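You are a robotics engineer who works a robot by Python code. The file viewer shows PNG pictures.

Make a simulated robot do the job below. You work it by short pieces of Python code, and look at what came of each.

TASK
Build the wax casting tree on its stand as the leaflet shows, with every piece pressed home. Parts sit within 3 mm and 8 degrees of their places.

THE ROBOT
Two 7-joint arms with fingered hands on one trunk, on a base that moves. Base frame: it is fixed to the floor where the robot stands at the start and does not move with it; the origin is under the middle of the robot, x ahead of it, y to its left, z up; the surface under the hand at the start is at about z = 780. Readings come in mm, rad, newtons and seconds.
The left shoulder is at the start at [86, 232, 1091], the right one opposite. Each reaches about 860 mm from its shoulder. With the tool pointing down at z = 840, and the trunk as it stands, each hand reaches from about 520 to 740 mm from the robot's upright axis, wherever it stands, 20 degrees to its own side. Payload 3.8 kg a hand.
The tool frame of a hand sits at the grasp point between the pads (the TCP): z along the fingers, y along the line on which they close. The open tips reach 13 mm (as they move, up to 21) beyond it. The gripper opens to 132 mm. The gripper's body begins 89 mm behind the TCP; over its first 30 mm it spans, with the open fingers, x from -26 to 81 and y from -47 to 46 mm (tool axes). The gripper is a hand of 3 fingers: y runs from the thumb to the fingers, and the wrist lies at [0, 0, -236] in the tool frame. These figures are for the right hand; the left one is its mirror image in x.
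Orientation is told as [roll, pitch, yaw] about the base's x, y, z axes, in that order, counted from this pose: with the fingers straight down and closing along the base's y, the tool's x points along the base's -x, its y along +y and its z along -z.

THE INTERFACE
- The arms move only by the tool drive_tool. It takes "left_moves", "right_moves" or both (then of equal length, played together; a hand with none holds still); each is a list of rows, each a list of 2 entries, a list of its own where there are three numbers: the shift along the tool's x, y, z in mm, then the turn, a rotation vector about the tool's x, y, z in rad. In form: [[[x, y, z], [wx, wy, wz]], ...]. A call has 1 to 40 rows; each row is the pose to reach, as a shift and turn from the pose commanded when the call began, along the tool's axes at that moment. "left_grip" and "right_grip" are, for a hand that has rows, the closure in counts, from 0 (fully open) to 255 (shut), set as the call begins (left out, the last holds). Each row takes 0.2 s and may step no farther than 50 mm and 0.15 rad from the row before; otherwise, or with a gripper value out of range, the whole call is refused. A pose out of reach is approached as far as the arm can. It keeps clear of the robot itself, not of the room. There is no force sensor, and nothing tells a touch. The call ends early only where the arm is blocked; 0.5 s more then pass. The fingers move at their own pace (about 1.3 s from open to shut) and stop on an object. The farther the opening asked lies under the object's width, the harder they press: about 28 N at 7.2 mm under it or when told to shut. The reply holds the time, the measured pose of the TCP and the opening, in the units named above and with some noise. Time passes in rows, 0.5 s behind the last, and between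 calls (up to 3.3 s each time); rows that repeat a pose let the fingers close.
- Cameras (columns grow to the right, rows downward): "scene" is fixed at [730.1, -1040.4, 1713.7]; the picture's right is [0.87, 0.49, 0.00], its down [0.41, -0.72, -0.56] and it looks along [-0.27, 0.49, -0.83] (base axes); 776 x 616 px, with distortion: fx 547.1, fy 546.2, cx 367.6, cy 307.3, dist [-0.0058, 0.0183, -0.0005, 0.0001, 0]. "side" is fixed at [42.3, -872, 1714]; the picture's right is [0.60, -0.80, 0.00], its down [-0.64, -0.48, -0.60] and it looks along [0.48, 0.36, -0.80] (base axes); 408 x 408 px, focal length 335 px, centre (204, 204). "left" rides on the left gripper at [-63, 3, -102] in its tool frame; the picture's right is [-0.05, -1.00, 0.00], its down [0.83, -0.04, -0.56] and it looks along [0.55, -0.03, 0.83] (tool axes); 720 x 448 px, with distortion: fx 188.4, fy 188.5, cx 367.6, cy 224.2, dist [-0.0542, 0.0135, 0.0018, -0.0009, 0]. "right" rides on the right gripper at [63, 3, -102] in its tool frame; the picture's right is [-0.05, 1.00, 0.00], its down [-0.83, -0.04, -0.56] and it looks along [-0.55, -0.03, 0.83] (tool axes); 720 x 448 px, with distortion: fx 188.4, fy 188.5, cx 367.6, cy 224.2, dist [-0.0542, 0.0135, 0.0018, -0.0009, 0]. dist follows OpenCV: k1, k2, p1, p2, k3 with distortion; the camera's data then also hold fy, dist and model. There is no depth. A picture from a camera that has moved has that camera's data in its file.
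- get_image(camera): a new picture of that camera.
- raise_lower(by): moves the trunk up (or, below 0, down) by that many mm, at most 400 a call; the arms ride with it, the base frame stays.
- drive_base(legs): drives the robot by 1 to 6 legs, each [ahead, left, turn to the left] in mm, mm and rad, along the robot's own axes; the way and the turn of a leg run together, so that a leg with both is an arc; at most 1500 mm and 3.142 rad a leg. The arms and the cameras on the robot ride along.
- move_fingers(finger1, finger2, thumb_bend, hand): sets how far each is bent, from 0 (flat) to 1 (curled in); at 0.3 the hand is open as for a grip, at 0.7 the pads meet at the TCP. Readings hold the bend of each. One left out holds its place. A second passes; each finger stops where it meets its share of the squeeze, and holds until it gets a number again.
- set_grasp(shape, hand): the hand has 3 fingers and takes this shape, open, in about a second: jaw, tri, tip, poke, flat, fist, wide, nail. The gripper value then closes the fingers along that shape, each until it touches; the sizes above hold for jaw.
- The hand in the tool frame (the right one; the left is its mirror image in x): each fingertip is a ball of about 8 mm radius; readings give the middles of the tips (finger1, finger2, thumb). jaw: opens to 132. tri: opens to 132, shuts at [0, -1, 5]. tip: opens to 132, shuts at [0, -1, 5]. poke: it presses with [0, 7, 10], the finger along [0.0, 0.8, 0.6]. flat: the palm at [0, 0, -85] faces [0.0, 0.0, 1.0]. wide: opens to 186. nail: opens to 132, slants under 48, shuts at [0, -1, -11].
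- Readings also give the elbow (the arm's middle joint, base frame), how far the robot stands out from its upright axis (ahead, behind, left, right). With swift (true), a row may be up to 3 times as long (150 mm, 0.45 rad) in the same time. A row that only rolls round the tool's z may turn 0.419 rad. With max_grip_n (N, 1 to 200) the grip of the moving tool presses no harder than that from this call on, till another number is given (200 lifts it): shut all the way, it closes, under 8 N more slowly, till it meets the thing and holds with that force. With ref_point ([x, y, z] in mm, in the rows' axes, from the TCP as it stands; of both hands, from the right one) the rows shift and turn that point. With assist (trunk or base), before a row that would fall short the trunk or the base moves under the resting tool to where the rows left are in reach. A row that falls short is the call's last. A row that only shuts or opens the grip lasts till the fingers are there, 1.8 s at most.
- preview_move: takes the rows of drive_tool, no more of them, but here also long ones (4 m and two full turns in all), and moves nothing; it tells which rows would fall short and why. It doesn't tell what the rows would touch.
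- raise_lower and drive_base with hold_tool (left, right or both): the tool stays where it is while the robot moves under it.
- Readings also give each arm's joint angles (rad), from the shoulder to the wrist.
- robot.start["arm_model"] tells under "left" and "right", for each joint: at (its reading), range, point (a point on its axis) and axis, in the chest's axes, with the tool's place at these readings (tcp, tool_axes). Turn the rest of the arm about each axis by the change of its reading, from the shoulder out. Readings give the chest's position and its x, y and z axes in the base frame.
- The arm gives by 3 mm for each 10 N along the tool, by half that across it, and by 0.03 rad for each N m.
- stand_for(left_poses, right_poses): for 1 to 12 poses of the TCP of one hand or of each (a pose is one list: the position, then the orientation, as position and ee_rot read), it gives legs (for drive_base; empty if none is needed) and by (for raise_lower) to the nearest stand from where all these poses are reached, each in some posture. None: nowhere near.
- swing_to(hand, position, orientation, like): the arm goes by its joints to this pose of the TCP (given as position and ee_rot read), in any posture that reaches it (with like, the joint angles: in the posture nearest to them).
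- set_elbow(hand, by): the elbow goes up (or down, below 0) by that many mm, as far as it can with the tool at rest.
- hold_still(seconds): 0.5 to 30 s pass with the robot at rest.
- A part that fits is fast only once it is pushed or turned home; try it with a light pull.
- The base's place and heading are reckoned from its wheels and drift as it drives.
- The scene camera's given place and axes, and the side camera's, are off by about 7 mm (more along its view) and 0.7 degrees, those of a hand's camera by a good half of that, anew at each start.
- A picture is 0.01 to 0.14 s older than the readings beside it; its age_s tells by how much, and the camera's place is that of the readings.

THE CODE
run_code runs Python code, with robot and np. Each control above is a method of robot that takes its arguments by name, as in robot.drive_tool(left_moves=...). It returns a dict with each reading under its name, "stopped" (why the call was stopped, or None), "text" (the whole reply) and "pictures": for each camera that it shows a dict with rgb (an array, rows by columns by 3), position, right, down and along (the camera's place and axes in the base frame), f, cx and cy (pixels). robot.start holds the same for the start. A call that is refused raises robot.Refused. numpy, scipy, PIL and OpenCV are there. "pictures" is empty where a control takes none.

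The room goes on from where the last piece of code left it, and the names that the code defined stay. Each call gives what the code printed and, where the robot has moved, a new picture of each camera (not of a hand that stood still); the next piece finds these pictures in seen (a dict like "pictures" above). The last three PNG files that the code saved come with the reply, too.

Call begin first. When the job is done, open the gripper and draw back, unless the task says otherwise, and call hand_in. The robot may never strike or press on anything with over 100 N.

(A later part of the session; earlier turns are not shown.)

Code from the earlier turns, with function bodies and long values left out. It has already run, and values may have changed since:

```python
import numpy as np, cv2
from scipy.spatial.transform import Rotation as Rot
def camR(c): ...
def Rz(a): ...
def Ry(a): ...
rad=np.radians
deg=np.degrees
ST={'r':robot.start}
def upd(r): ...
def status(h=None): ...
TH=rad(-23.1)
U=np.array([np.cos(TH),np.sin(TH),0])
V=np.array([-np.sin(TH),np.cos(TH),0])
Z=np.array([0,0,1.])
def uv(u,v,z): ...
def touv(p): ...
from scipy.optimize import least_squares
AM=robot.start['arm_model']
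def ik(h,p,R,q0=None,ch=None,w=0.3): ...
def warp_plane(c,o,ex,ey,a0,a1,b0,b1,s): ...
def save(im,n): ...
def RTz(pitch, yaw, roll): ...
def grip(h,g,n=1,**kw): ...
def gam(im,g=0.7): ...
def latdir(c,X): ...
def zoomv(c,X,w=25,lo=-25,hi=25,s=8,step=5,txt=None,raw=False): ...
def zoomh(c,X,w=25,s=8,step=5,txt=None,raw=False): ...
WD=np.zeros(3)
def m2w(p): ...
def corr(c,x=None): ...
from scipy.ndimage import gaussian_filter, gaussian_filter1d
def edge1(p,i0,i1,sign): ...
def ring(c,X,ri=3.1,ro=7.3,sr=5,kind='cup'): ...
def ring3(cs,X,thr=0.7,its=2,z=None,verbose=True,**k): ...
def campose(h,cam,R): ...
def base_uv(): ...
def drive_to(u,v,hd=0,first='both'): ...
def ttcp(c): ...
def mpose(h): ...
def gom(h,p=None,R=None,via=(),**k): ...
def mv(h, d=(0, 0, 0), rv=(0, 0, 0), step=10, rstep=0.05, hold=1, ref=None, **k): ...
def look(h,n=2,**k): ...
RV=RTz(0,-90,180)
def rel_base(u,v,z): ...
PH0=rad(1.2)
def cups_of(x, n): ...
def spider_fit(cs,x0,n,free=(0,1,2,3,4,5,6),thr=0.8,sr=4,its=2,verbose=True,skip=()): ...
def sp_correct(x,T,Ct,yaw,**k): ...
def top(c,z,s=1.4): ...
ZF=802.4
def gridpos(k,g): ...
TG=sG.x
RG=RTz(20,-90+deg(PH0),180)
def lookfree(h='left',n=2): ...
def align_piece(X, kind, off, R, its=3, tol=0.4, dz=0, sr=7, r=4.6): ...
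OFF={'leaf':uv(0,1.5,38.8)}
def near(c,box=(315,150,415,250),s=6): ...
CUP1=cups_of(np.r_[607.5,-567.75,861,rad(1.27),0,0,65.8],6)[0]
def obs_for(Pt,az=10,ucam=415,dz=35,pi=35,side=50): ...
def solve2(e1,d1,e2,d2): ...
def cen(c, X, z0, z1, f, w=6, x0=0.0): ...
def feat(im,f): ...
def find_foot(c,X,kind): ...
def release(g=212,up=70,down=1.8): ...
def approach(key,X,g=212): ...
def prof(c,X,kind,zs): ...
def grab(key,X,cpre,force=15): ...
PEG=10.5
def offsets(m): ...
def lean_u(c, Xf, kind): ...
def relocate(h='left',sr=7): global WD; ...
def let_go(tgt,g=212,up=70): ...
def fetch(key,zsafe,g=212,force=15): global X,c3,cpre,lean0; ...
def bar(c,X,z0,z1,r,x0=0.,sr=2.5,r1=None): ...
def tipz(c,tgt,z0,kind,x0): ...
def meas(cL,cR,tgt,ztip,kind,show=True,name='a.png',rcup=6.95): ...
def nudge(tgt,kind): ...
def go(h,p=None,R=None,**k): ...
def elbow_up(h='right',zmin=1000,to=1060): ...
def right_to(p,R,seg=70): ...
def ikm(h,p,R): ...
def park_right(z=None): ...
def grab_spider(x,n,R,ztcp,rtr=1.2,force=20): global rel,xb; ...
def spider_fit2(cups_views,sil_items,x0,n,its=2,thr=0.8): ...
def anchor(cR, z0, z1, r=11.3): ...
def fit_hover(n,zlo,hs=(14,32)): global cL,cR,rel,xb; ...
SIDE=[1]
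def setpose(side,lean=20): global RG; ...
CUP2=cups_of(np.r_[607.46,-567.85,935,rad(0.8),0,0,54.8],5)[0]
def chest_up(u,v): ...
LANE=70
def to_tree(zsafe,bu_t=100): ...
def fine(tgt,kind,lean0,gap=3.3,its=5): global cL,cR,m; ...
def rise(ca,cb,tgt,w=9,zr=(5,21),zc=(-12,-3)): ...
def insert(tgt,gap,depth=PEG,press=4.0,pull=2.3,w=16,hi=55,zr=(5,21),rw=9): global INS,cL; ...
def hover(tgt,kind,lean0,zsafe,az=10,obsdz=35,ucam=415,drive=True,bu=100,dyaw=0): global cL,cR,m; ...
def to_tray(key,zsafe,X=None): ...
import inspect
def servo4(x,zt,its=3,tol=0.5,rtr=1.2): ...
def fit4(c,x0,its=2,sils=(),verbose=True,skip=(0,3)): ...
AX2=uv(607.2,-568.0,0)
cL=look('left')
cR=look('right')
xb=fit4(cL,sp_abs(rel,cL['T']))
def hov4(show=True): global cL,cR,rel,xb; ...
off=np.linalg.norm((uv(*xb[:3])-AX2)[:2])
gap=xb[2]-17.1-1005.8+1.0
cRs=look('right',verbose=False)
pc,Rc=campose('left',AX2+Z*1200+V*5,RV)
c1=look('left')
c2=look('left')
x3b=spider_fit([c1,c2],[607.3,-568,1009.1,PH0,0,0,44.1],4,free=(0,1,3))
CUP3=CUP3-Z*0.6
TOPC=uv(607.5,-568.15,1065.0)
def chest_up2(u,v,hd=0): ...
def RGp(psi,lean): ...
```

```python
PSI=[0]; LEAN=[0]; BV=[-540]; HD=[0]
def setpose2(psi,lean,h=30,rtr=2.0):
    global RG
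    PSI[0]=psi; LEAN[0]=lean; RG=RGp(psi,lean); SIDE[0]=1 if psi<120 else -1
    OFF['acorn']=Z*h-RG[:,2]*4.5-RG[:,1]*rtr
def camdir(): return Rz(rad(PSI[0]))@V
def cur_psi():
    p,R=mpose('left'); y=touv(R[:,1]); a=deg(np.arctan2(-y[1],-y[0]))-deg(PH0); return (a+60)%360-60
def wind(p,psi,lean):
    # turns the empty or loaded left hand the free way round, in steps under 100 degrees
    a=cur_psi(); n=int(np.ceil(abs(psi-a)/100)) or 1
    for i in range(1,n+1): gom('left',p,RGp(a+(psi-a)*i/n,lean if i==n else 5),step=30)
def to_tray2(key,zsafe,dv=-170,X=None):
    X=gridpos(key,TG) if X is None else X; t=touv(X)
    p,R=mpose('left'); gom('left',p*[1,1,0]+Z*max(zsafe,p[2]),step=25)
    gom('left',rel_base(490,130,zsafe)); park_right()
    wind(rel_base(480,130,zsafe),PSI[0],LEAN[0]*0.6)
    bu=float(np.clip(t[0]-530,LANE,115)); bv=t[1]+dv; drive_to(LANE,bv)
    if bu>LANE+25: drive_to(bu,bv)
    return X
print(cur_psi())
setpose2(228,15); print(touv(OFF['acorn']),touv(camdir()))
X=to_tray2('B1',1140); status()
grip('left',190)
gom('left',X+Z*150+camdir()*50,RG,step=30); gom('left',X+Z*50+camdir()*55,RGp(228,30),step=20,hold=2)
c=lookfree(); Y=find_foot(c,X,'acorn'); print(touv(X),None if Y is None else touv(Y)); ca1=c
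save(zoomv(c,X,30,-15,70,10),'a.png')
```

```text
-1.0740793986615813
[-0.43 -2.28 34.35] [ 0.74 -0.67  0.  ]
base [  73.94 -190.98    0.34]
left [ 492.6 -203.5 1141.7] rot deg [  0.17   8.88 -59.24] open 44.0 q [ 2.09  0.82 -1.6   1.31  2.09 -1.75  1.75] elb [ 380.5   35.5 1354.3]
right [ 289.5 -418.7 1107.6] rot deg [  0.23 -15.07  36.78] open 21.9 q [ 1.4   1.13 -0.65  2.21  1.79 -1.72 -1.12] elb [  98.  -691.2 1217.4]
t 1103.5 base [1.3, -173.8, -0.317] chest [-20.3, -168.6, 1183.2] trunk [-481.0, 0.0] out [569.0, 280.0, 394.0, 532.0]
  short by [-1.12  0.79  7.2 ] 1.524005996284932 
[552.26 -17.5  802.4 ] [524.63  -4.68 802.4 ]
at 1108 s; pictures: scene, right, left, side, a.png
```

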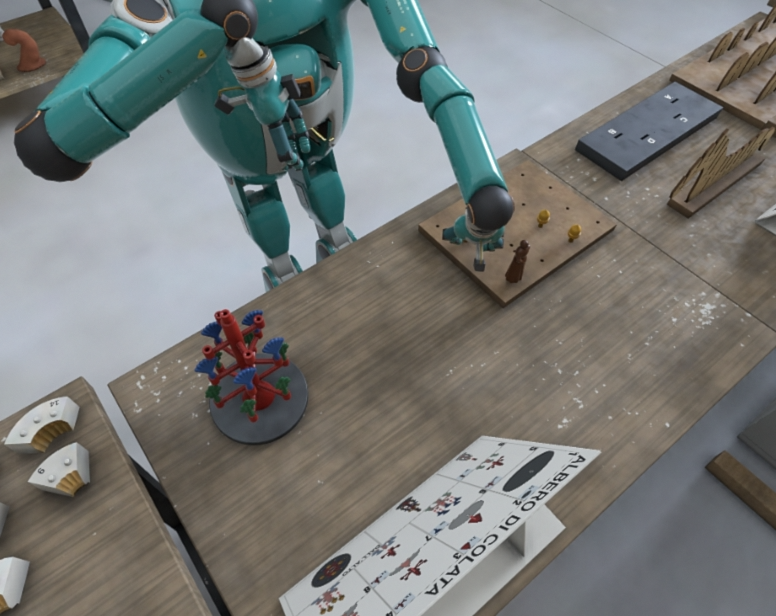

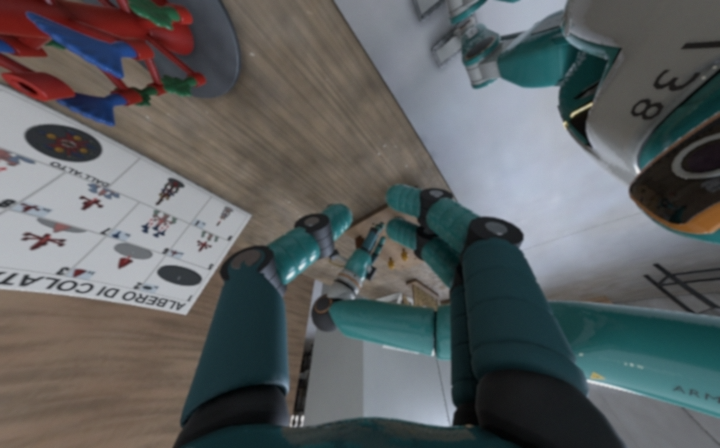

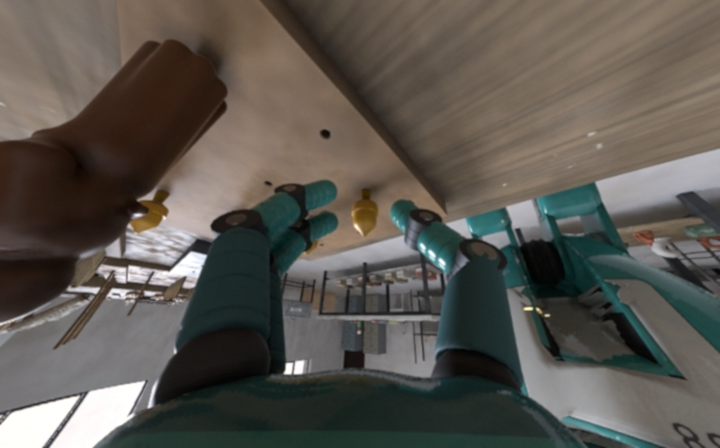

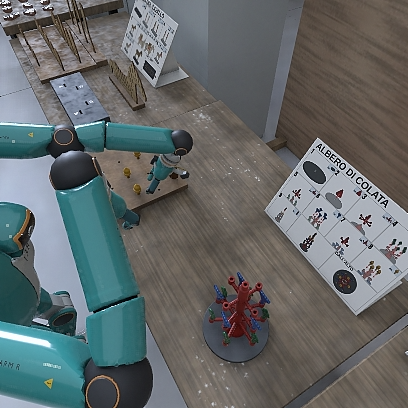

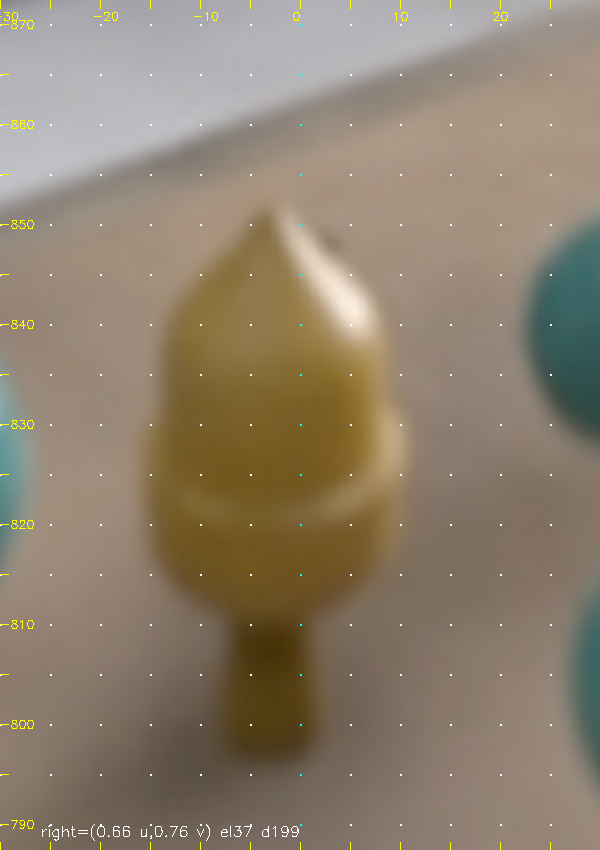

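```python
from scipy.spatial import cKDTree
from scipy.ndimage import map_coordinates
APROF=np.array([(-10.5,2.2),(-10,2.5),(-0.01,2.5),(0,4.8),(12,4.0),(13.5,4.2),(15,8.5),(18,11.5),(22,12.8),(27.5,13),(28,11.3),(36,11.2),(40,9),(45,5),(51,0.5)])
def rev_pts(prof,h0=-99):
    pr=[]
    for a,b in zip(prof[:-1],prof[1:]):
        n=int(max(1,np.ceil(np.linalg.norm(b-a)/0.7))); pr+=[a+(b-a)*i/n for i in range(n)]
    pr=np.array(pr+[prof[-1]]); pr=pr[pr[:,0]>=h0]; A=np.linspace(0,2*np.pi,72,endpoint=False)
    return np.stack([pr[:,1,None]*np.cos(A),pr[:,1,None]*np.sin(A),pr[:,0,None]+0*A],-1)
def rev_place(x,M):
    Rt=Rot.from_rotvec(np.cross(Z,U*x[3]+V*x[4])).as_matrix(); return uv(*x[:3])+M@Rt.T
def facing(c,Xc,w,hh,s):
    cc=corr(c); d=Xc-cc['position']; D=np.linalg.norm(d); d/=D; e=np.cross(d,Z); e/=np.linalg.norm(e); up=np.cross(e,d)
    im=warp_plane(cc,Xc,e,up,-w,w,-hh,hh,s)
    def pj(Pp):
        q=Pp-cc['position']; k=D/(q@d); return np.stack([((q@e)*k+w)*s,(hh-(q@up)*k)*s],-1)
    return im,pj
def yfeat(im):
    r,g,b=[im[...,i].astype(np.float32) for i in range(3)]; return (np.minimum(r,g*1.25)-b)/(r+g+b+40)*200
def teal(im):
    r,g,b=[im[...,i].astype(np.float32) for i in range(3)]; return (b>r+3)&(g>r+3)&(g+b-2*r>0.18*(g+b))
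def rev_edges(c,x,prof,h0,sr,F=yfeat,thr=12,s=8,w=26,hh=44,hc=20):
    M=rev_pts(prof,h0); Pw=rev_place(x,M); im,pj=facing(c,rev_place(x,np.array([0,0,hc])),w,hh,s); px=pj(Pw)
    mask=np.zeros(im.shape[:2],np.uint8)
    for i in range(len(px)-1): cv2.fillConvexPoly(mask,cv2.convexHull(np.round(px[i:i+2].reshape(-1,2)*16).astype(np.int32)),1,shift=4)
    ct=max(cv2.findContours(mask,cv2.RETR_EXTERNAL,cv2.CHAIN_APPROX_NONE)[0],key=len)[:,0].astype(float)
    cs_=gaussian_filter1d(ct,5,axis=0,mode='wrap'); tg=np.gradient(cs_,axis=0); nr=np.c_[-tg[:,1],tg[:,0]]; nr/=np.linalg.norm(nr,axis=1)[:,None]
    if map_coordinates(mask.astype(float),(cs_+nr*5)[:,::-1].T,order=1).mean()>0.5: nr=-nr
    Fi=gaussian_filter(F(im),2); bad=cv2.dilate((teal(cv2.GaussianBlur(im,(0,0),2))|(im.max(2)==0)).astype(np.uint8),np.ones((9,9)))
    tree=cKDTree(px.reshape(-1,2)); Mf=M.reshape(-1,3); ts=np.arange(-(sr+1.5)*s,(sr+1.5)*s+1); out=[]
    for i in range(0,len(ct),8):
        j=tree.query(ct[i]+nr[i]*0.5)[1]; p0=px.reshape(-1,2)[j]; ln=p0+np.outer(ts,nr[i])
        pf=map_coordinates(Fi,ln[:,::-1].T,order=1); k,g=edge1(pf,int(1.5*s),len(ts)-int(1.5*s),-1)
        if not np.isfinite(k): continue
        ki=int(round(k)); 
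        if pf[ki-12]-pf[ki+12]<thr or map_coordinates(bad,ln[ki-12:ki+13,::-1].T,order=0).any(): continue
        out.append(np.r_[Mf[j],p0+nr[i]*(ts[0]+k),nr[i]])
    return np.array(out).reshape(-1,7),pj,im,ct
def rev_fit(cs,x0,prof=None,h0=-99,free=(0,1,2,3,4),srs=(4,2.5,1.5),name=None,pw=(0,0,0,0,0),verbose=True,**k):
    prof=APROF if prof is None else prof; x=np.array(x0,float); free=list(free); pw=np.array(pw,float)
    for sr in srs:
        E=[rev_edges(c,x,prof,h0,sr,**k) for c in cs]
        def f(y):
            xx=x.copy(); xx[free]=y
            return np.r_[np.concatenate([((pj(rev_place(xx,o[:,:3]))-o[:,3:5])*o[:,5:7]).sum(1)/8 for o,pj,_,_ in E]),((xx-x0)*pw)[free]]
        s_=least_squares(f,x[free],loss='cauchy',f_scale=0.35 if sr<2 else 0.8,x_scale=np.array([1,1,1,.03,.03])[free]); x[free]=s_.x
    if verbose: print('rev',x[:3],'tilt',deg(x[3:5]),'n',[len(e[0]) for e in E],'res %.2f'%np.median(np.abs(s_.fun)))
    if name:
        ims=[]
        for c in cs:
            o,pj,im,ct=rev_edges(c,x,prof,h0,1.5,**k); im=np.ascontiguousarray(gam(im))
            for p in ct[::5]: cv2.circle(im,(int(p[0]),int(p[1])),0,(255,255,255),-1)
            for p in o[:,3:5]: cv2.circle(im,(int(p[0]),int(p[1])),1,(255,0,255),-1)
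            ims.append(im)
        save(np.hstack(ims),name)
    return x
setpose2(228,12,h=33)
xa=rev_fit([ca1],[*touv(X),0,0],h0=0,free=(0,1),srs=(7,5,3,1.5))
Xa=uv(*xa[:3]); gom('left',Xa+OFF['acorn']+Z*40+camdir()*30,RG,step=15,hold=2); ca2=lookfree()
gom('left',Xa+OFF['acorn']+Z*45,RG,step=15,hold=2); ca3=lookfree()
for c in (ca2,ca3): rev_fit([c],xa,h0=0,free=(0,1))
xa=rev_fit([ca1,ca2,ca3],xa,h0=0,free=(0,1,2),name='a.png'); status('left')
```

```text
rev [551.67 -20.33 802.4 ] tilt [0. 0.] n [84] res 0.31
rev [552.36 -20.98 802.4 ] tilt [0. 0.] n [73] res 0.28
rev [552.08 -20.66 802.4 ] tilt [0. 0.] n [71] res 0.39
Traceback (most recent call last):
  File "code115", line 62, in <module>
    xa=rev_fit([ca1,ca2,ca3],xa,h0=0,free=(0,1,2),name='a.png'); status('left')
  File "code115", line 42, in rev_fit
    E=[rev_edges(c,x,prof,h0,sr,**k) for c in cs]
       ~~~~~~~~~^^^^^^^^^^^^^^^^^^^^
  File "code115", line 36, in rev_edges
    if pf[ki-12]-pf[ki+12]<thr or map_coordinates(bad,ln[ki-12:ki+13,::-1].T,order=0).any(): continue
                 ~~^^^^^^^
IndexError: index 49 is out of bounds for axis 0 with size 49
at 1110 s; pictures: scene, left, side
```

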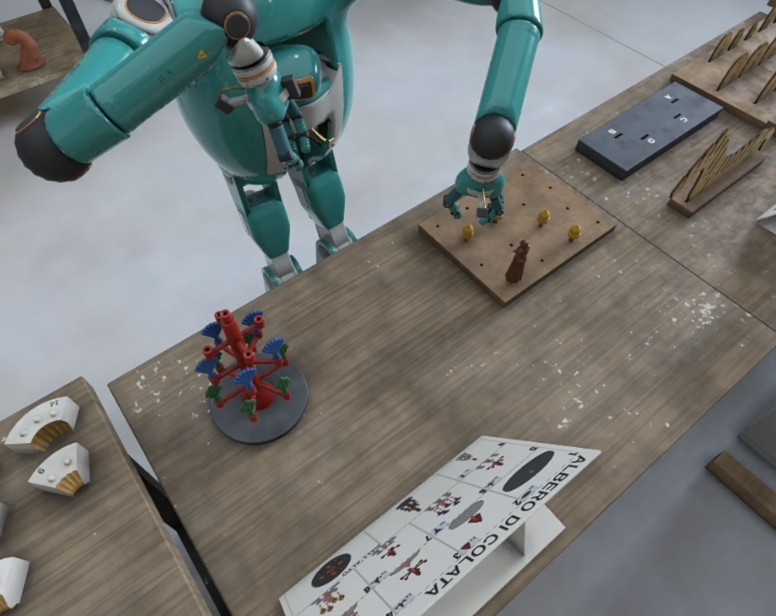

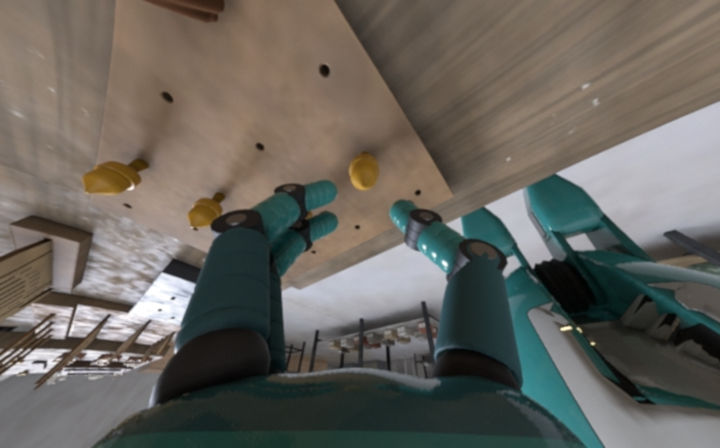

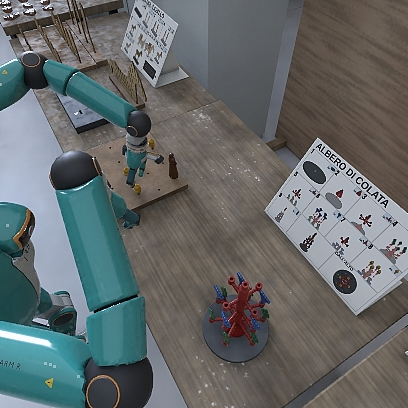

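```python
src=inspect.getsource(rev_edges).replace("ki=int(round(k)); ","ki=int(np.clip(round(k),12,len(ts)-13))"); exec(src); SRC_rev_edges=src
xa=rev_fit([ca1,ca2,ca3],xa,h0=0,free=(0,1,2),name='a.png'); status('left')
```

```text
rev [552.53 -21.   803.  ] tilt [0. 0.] n [84, 73, 69] res 0.33
left [ 508.2 -166.7  885.3] rot deg [ -0.17  11.92 -59.07] open 33.1 q [ 1.68  0.77 -1.72  1.41  1.82 -1.38  1.77] elb [ 418.5   48.4 1224.9]
t 1110.3 base [1.4, -173.6, -0.317] chest [-19.3, -168.4, 1183.4] trunk [-481.0, 0.0] out [577.0, 280.0, 420.0, 532.0]
at 1110 s; pictures: a.png
```

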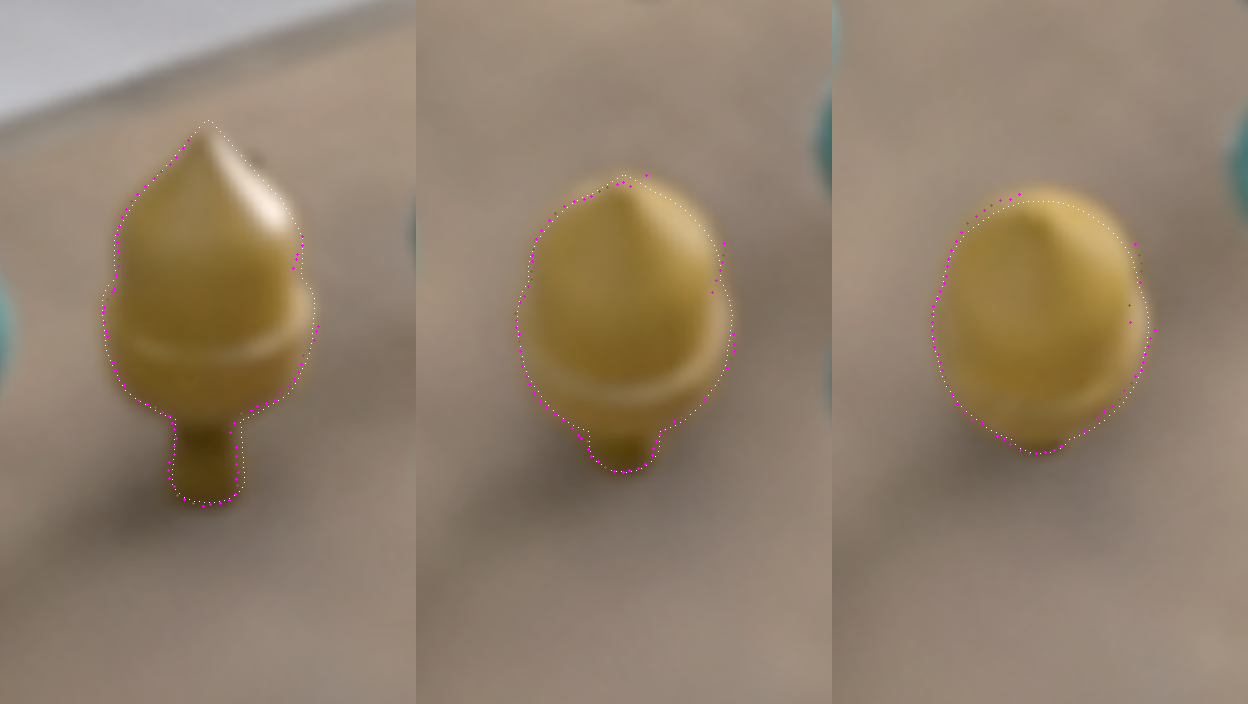

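```python
APROF=np.array([(-10.5,2.2),(-10,2.5),(-0.01,2.5),(0,4.7),(12,3.8),(13.5,4.0),(15.5,8.3),(18.5,11.3),(22,12.6),(27.5,12.9),(28,10.9),(34,11.2),(38.5,11.0),(42,8.6),(46,4.6),(50.3,0.3)])
def servo_ac(x,dz,its=3,tol=0.6):
    for i in range(its):
        c=lookfree(); xx=rev_fit([c],x,h0=0,free=(0,1),verbose=False); assert np.linalg.norm(xx[:2]-x[:2])<5; x=xx
        e=uv(*x[:3])+OFF['acorn']+Z*dz-c['T'][0]; er=Rot.from_matrix(RG@c['T'][1].T).as_rotvec(); et=RG.T@e
        print(' acorn',x[:2],'err tool',et,'deg',deg(touv(er)))
        if (abs(et[1])<tol and abs(et[0])<1.5*tol and abs(et[2])<2*tol) or i==its-1: break
        mv('left',e*0.85,er if np.linalg.norm(er)>0.008 else np.zeros(3),hold=2)
    return x,c
xa[2]=ZF
xa,c=servo_ac(xa,42,its=2,tol=0.9)
mv('left',uv(*xa[:3])+OFF['acorn']-c['T'][0],step=10,hold=2)
xa,cpre=servo_ac(xa,0,its=4)
rev_fit([cpre],xa,h0=0,free=(0,1),name='a.png')
save(near(cpre,(300,140,430,260),6),'b.png')
```

```text
acorn [552.32 -20.65] err tool [ 0.64 -1.47  4.09] deg [ 0.19 -0.06 -0.15]
 acorn [552.08 -20.85] err tool [ 0.49 -0.14  0.24] deg [ 0.26 -0.07 -0.12]
 acorn [551.71 -21.07] err tool [-0.57 -0.9  -0.49] deg [ 0.11 -0.14 -0.16]
 acorn [551.79 -21.17] err tool [-0.67 -0.65 -0.66] deg [ 0.14 -0.17 -0.15]
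 acorn [551.04 -20.63] err tool [0.75 0.22 2.16] deg [ 0.24 -0.09 -0.18]
 acorn [551.75 -21.39] err tool [-0.33 -0.75 -1.56] deg [ 0.13 -0.15 -0.13]
rev [551.74 -21.38 802.4 ] tilt [0. 0.] n [90] res 0.32
at 1115 s; pictures: scene, left, side, a.png, b.png
```

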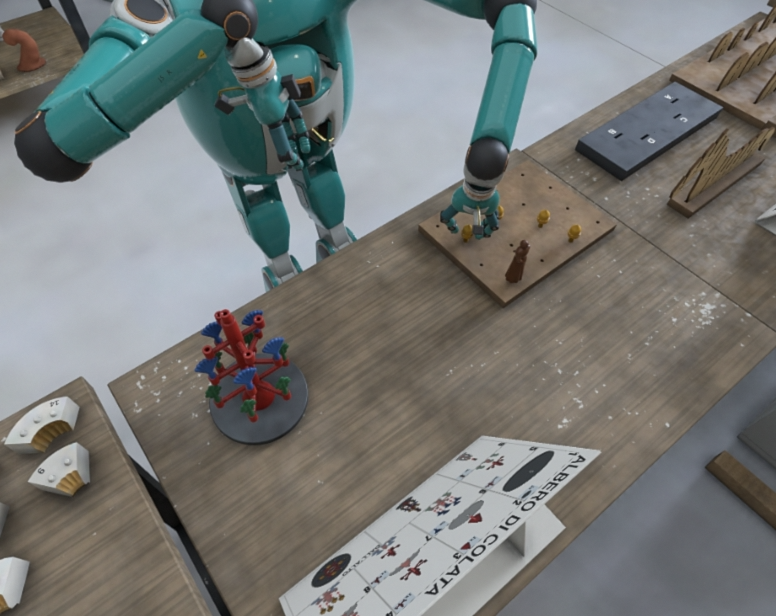

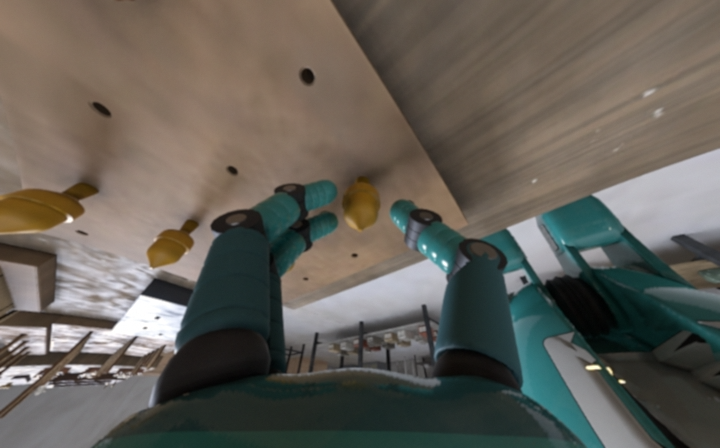

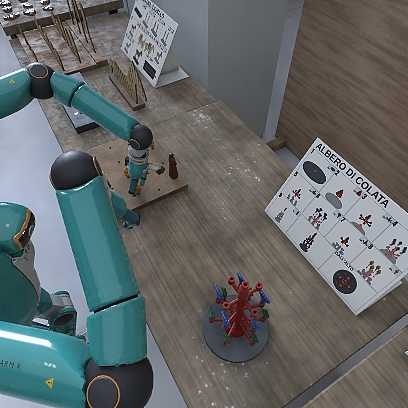

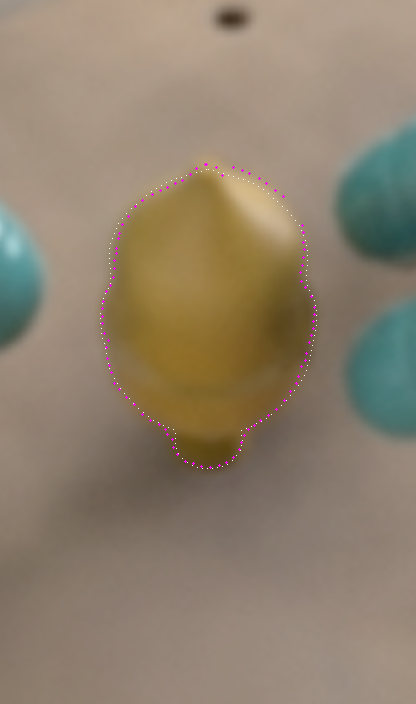

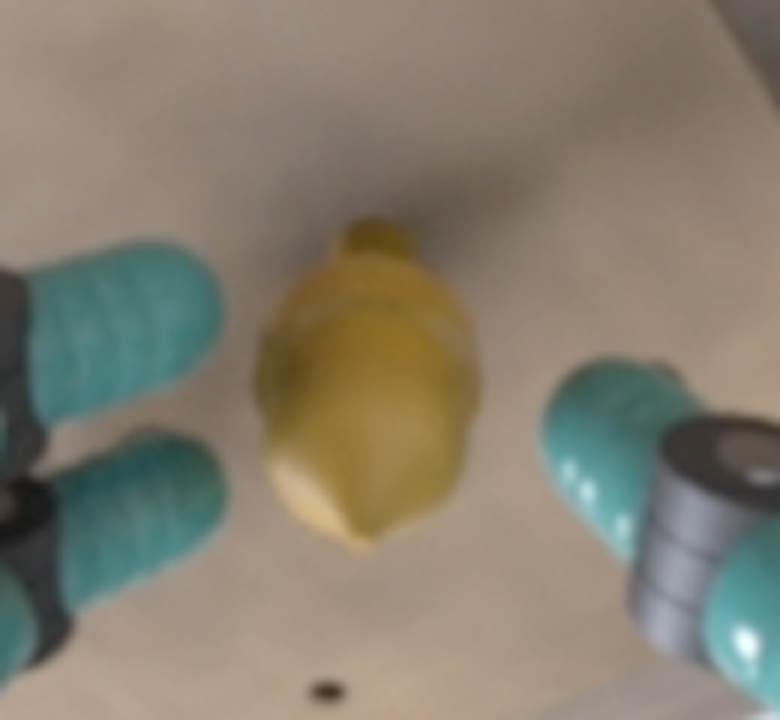

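```python
def ac_rel(x,T):
    p,R=T; return R.T@(uv(*x[:3])-p),R.T@Rot.from_rotvec(np.cross(Z,U*x[3]+V*x[4])).apply(Z)
def ac_abs(rel,T):
    p,R=T; z=touv(R@rel[1]); return np.r_[touv(p+R@rel[0]),z[0],z[1]]
def grab_ac(xa,cpre,force=15):
    global arel
    arel=ac_rel(xa,cpre['T'])
    r=grip('left',255,max_grip_n=force); r=upd(robot.hold_still(seconds=0.5)); print('closed',r['left_opening'],r['left_fingertips'])
    c1=lookfree(); x1=rev_fit([c1],ac_abs(arel,c1['T']),h0=0,pw=(0,0,3,10,10))
    mv('left',Z*8,step=2,hold=0); mv('left',Z*22,step=5); c3=lookfree(); print('lifted',touv(c3['T'][0]-c1['T'][0]),ST['r']['left_opening'],ST['r']['left_fingertips'])
    x3_=rev_fit([c3],ac_abs(ac_rel(x1,c1['T']),c3['T']),pw=(0,0,3,10,10),name='a.png'); arel=ac_rel(x3_,c3['T']); print(arel)
    save(np.hstack([near(k,(320,145,405,250),4) for k in (cpre,c1,c3)]),'b.png')
grab_ac(xa,cpre)
```

```text
closed 13.7 [[-12.5, 18.1, 5.4], [12.3, 13.1, 5.1], [0.0, -14.9, 4.2]]
rev [551.81 -21.55 802.68] tilt [1.18 0.31] n [52] res 0.23
lifted [-0.14  0.38 30.27] 13.7 [[-12.5, 16.9, 5.1], [12.3, 13.1, 5.1], [0.0, -14.9, 4.2]]
rev [551.09 -20.76 832.93] tilt [ 3.16 -0.72] n [53] res 0.31
(array([-6.41,  1.49, 35.4 ]), array([ 0.16,  0.02, -0.99]))
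at 1119 s; pictures: scene, left, side, a.png, b.png
```

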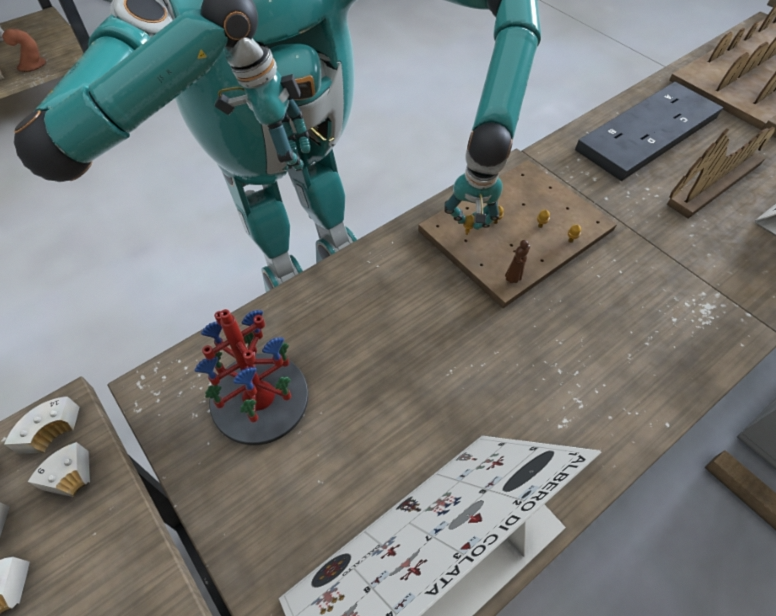

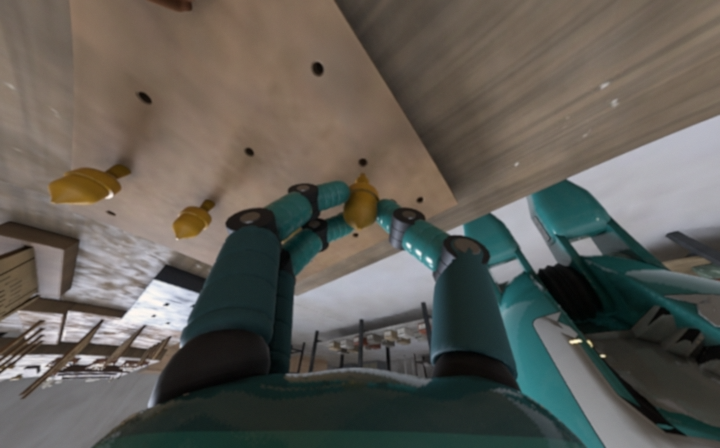

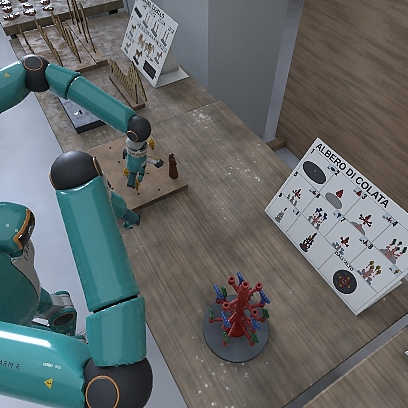

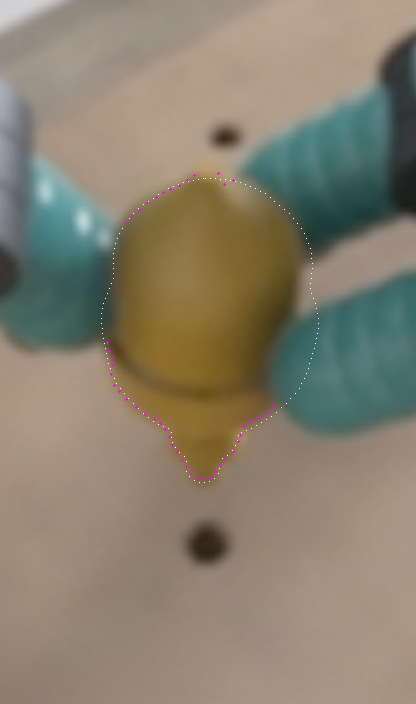

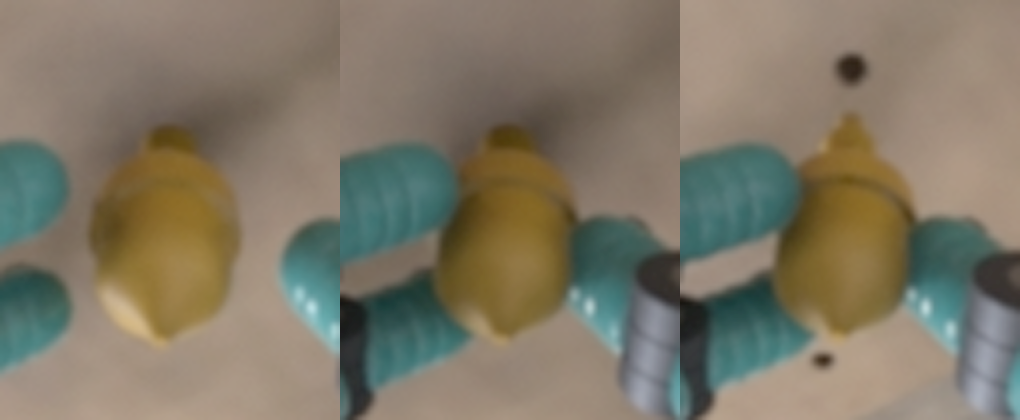

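```python
def hand_pts(p,R,op=0):
    pts=[]
    for x,sg in ((12,1),(-12,1),(0,-1)):
        pl=np.array([(x,sg*(15+op),5),(x,sg*(31+op),-14),(x,sg*(44+op/2),-42),(x,sg*38,-89)],float)
        for a,b in zip(pl[:-1],pl[1:]): pts+=[a+(b-a)*t for t in np.linspace(0,1,6)]
    return p+np.array(pts)@R.T
ACS=[]
def tree_clear(Pp,skip=None):
    # least gap between finger balls (r 9) and the things on the tree
    out={}
    def cyl(nm,c,r,z0,z1):
        d=np.hypot(np.maximum(np.linalg.norm((Pp-c)[:,:2],axis=1)-r,0),np.maximum(np.maximum(z0-Pp[:,2],Pp[:,2]-z1),0)); out[nm]=min(out.get(nm,999),round(float(d.min()-9),1))
    cyl('trunk',AX2,11.3,800,1048); cyl('trunk',AX2,7,1048,1066)
    for c in CUP3: cyl('cup3',c,7,991,1010)
    for c in CUP2:
        for dv in (-13,0,13): cyl('fan',c+V*dv,6,935,985)
    for c in CUP1: cyl('leaf',c,14,861,915)
    for c in ACS: cyl('acorn',c,13,1024,1060)
    return out
def to_tree2(zsafe,bu,bv,hd=0):
    p,R=mpose('left'); gom('left',p*[1,1,0]+Z*(p[2]+50),step=20); gom('left',rel_base(480,130,zsafe),step=30)
    u_,v_,_=base_uv()
    if u_>LANE+25: drive_to(LANE,v_-40)
    drive_to(bu,bv,hd)
tgt=CUP3[1]
print('holder',tree_clear(hand_pts(tgt+OFF['acorn'],RG,2)),tree_clear(hand_pts(tgt+OFF['acorn'],RG,10)))
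for az,uc in ((35,440),(35,420),(30,430),(25,420)):
    p,Ro=obs_for(tgt,az,uc,25); q,e,mg=ik('right',p,Ro,ch=chest_up2(100,-660)); print(az,uc,touv(p),tree_clear(hand_pts(p,Ro,3)),np.round(q,2),round(e,1))
to_tree2(1140,100,-660); status()
```

```text
holder {'trunk': 14.1, 'cup3': 22.8, 'fan': 45.9, 'leaf': 116.5} {'trunk': 12.6, 'cup3': 25.9, 'fan': 47.4, 'leaf': 116.0}
35 440 [ 452.59 -605.6   986.98] {'trunk': 109.0, 'cup3': 75.0, 'fan': 58.5, 'leaf': 86.0} [ 1.47  0.84 -1.18  2.15  1.44 -1.   -1.43] 0.0
35 420 [ 432.59 -619.61  986.98] {'trunk': 133.3, 'cup3': 99.3, 'fan': 81.4, 'leaf': 102.0} [ 1.44  0.88 -1.16  2.24  1.41 -1.01 -1.38] 0.0
30 430 [ 452.08 -586.89  986.98] {'trunk': 104.8, 'cup3': 69.1, 'fan': 57.4, 'leaf': 87.3} [ 1.52  0.79 -1.22  2.15  1.34 -1.   -1.24] 0.0
25 420 [ 451.4  -569.28  986.98] {'trunk': 103.2, 'cup3': 66.0, 'fan': 59.6, 'leaf': 90.6} [ 1.56  0.73 -1.26  2.15  1.25 -1.01 -1.05] 0.0
  short by [ 0.79 -1.2   2.8 ] 0.13035189688544865 
base [  93.56 -654.1     0.52]
left [ 375.2 -642.  1142.5] rot deg [ -0.29  11.97 -58.9 ] open 14.0 q [ 2.05  0.77 -1.55  1.22  2.06 -1.84  1.72] elb [ 263.6 -425.2 1343.8]
right [ 167.5 -861.8 1107.8] rot deg [  0.11 -15.01  36.96] open 21.9 q [ 1.4   1.13 -0.65  2.21  1.79 -1.72 -1.12] elb [  -24.8 -1133.9  1217.7]
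t 1126.8 base [-127.1, -619.2, -0.314] chest [-144.2, -612.0, 1182.5] trunk [-481.0, 0.0] out [580.0, 280.0, 384.0, 531.0]
at 1127 s; pictures: scene, right, left, side
```

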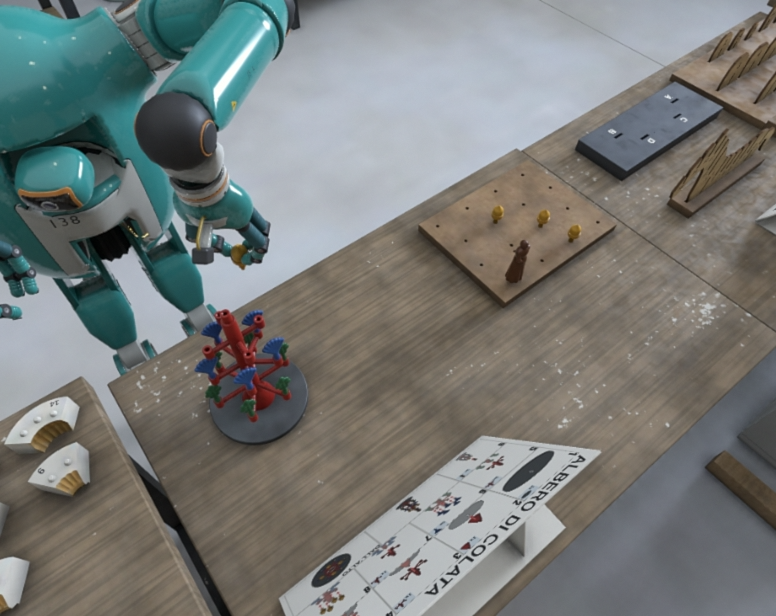

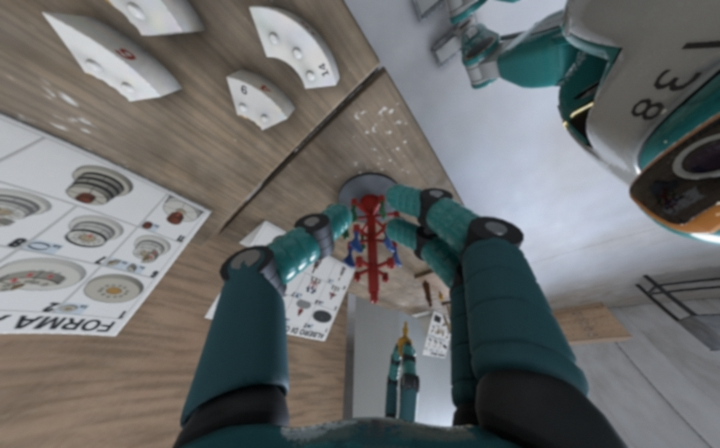

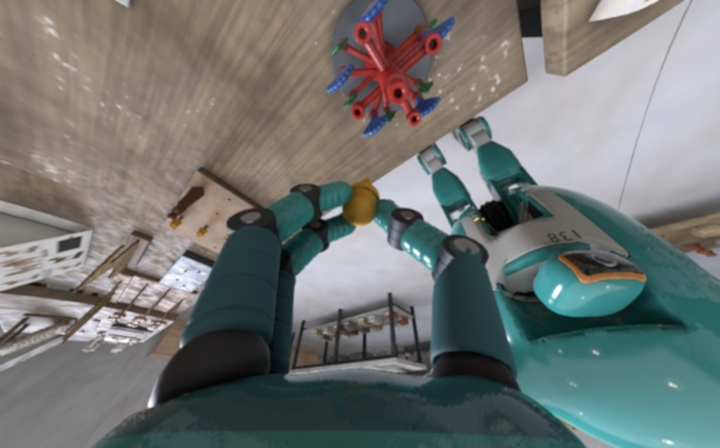

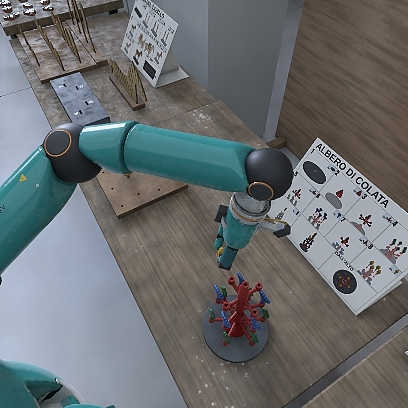

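```python
def ac_goal(rel,tgt,gap,Rnom):
    # hand pose that stands the held piece upright with its peg tip gap over the rim
    a=Rnom@rel[1]; rv=np.cross(a,Z); R=Rot.from_rotvec(rv/max(np.linalg.norm(rv),1e-9)*np.arcsin(min(1,np.linalg.norm(rv)))).as_matrix()@Rnom
    return tgt+Z*(PEG+gap)-R@rel[0],R
def hover_ac(tgt,az,ucam,zsafe=1130,obsdz=25):
    global cL,cR
    tp,R=ac_goal(arel,tgt,18,RG)
    gom('left',tp*[1,1,0]+Z*zsafe,RG,step=20,hold=1); relocate(sr=9); relocate()
    p,Ro=obs_for(tgt,az,ucam,obsdz); q,e,mg=ik('right',m2w(p),Rz(-WD[2])@Ro); assert e<1 and q[3]<2.44,(q,e)
    assert min(tree_clear(hand_pts(p,Ro,3)).values())>35
    right_to(p,Ro)
    gom('left',tp+Z*20,R,step=15,hold=1); gom('left',tp,R,step=10,hold=2)
    cL=look('left'); cR=look('right')
hover_ac(tgt,33,455)
x0=ac_abs(arel,cL['T']); print(x0[:3],deg(x0[3:]))
save(np.hstack([zoomv(cR,tgt,25,-22,85,8),zoomv(cL,tgt,25,-22,85,8)]),'a.png')
```

```text
relocate: coarse [ 2.76 -1.04] shift [ 2.1  -0.33 -0.34] mrad [-1.51 -1.36 -2.26] sd 0.60
relocate: coarse [ 0.49 -1.08] shift [-0.01 -0.11 -0.38] mrad [-1.23 -1.34 -0.18] sd 0.59
  short by [-3.14 -1.28 -0.62] 0.15405746325885217 
reg left 252 5 med 0.34 dx [ 0.82 -0.32 -0.92  1.52 -2.01  0.88] sd 0.32
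reg right 49 24 med 0.48 dx [-1.34 -2.32 -1.23 -0.58 -1.29 -0.5 ] sd 0.42
[ 653.61 -567.73 1039.65] [-0.15  0.25]
at 1134 s; pictures: scene, right, left, side, a.png
```

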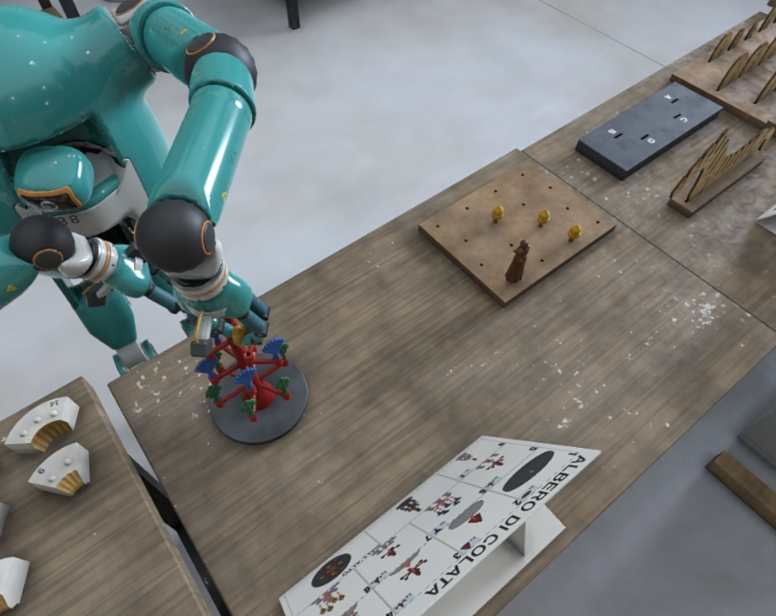

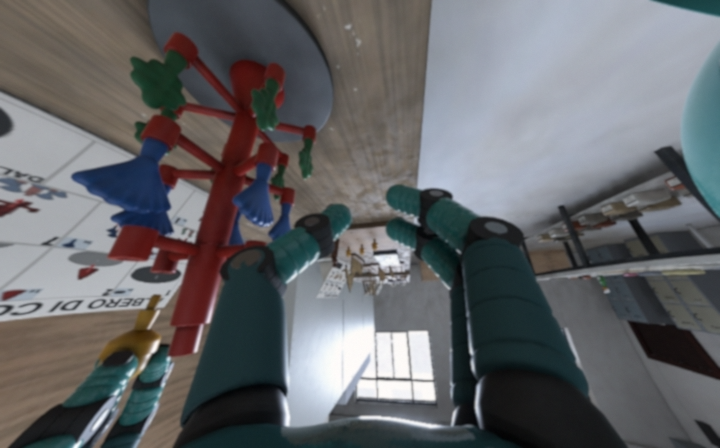

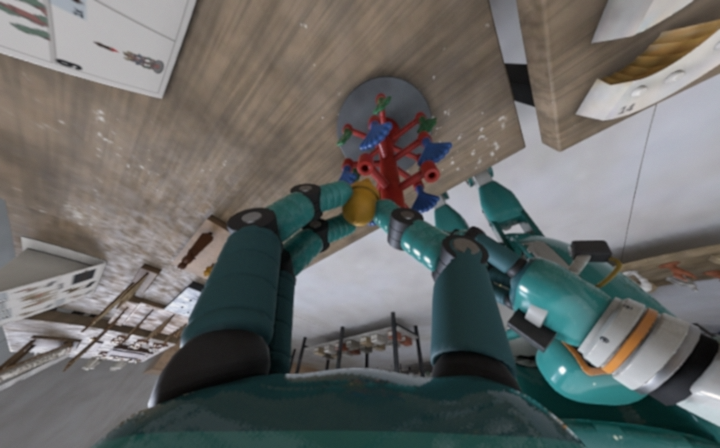

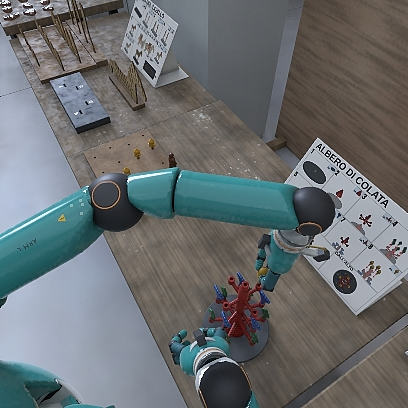

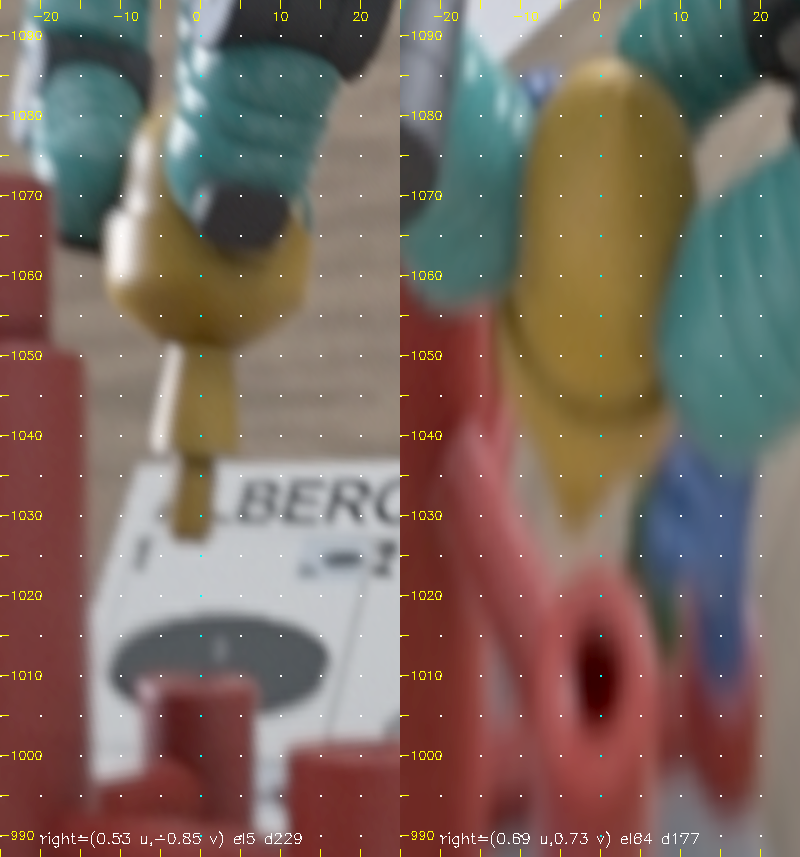

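```python
def anch(cR,tgt):
    x,g=bar(cR,tgt,tgt[2]-7,tgt[2]-2.5,6.95,sr=3); e,d=latdir(corr(cR),tgt); c=dict(cR); c['dx']=cR['dx'].copy(); c['dx'][:3]+=camR(corr(cR)).T@(-e*x); print(' cup in watcher %.2f'%x); return c
def anchL(cL,tgt):
    Y,q=ring(cL,tgt-Z*0.8,sr=3); e,d=latdir(corr(cL),tgt); x=(Y-tgt)@e if q>0.8 else 0.; print(' cup in holder %.2f q%.2f'%(x,q))
    c=dict(cL); c['dx']=cL['dx'].copy(); c['dx'][:3]+=camR(corr(cL)).T@(-e*x*0.7); c['T']=ttcp(c); return c
cR=anch(cR,tgt); cL=anchL(cL,tgt)
xa=rev_fit([cR,cL],x0,name='a.png'); print(ac_rel(xa,cL['T']),arel,ST['r']['left_fingertips'])
cA=cL
upd(robot.hold_still(seconds=8)); cB=look('left',verbose=False); cRB=anch(look('right',verbose=False),tgt); cB=anchL(cB,tgt)
xb_=rev_fit([cRB,cB],xa); print(ac_rel(xb_,cB['T']),ST['r']['left_fingertips'])
save(np.hstack([near(k,(330,155,395,235),7) for k in (cA,cB)]),'b.png')
```

```text
cup in watcher -0.20
 cup in holder -0.36 q0.96
rev [ 649.79 -568.02 1038.02] tilt [5.82 0.12] n [82, 36] res 0.26
(array([-3.98, -1.51, 37.36]), array([ 0.08,  0.09, -0.99])) (array([-6.41,  1.49, 35.4 ]), array([ 0.16,  0.02, -0.99])) [[-11.7, 14.2, 4.0], [11.6, 12.3, 5.0], [0.6, -13.5, 3.6]]
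 cup in watcher -0.20
 cup in holder -0.42 q0.96
rev [ 650.01 -567.83 1037.46] tilt [ 5.79 -0.23] n [79, 35] res 0.27
(array([-3.85, -1.39, 37.41]), array([ 0.07,  0.08, -0.99])) [[-11.7, 14.2, 4.0], [11.6, 12.3, 5.0], [0.6, -13.5, 3.6]]
at 1142 s; pictures: scene, side, a.png, b.png
```

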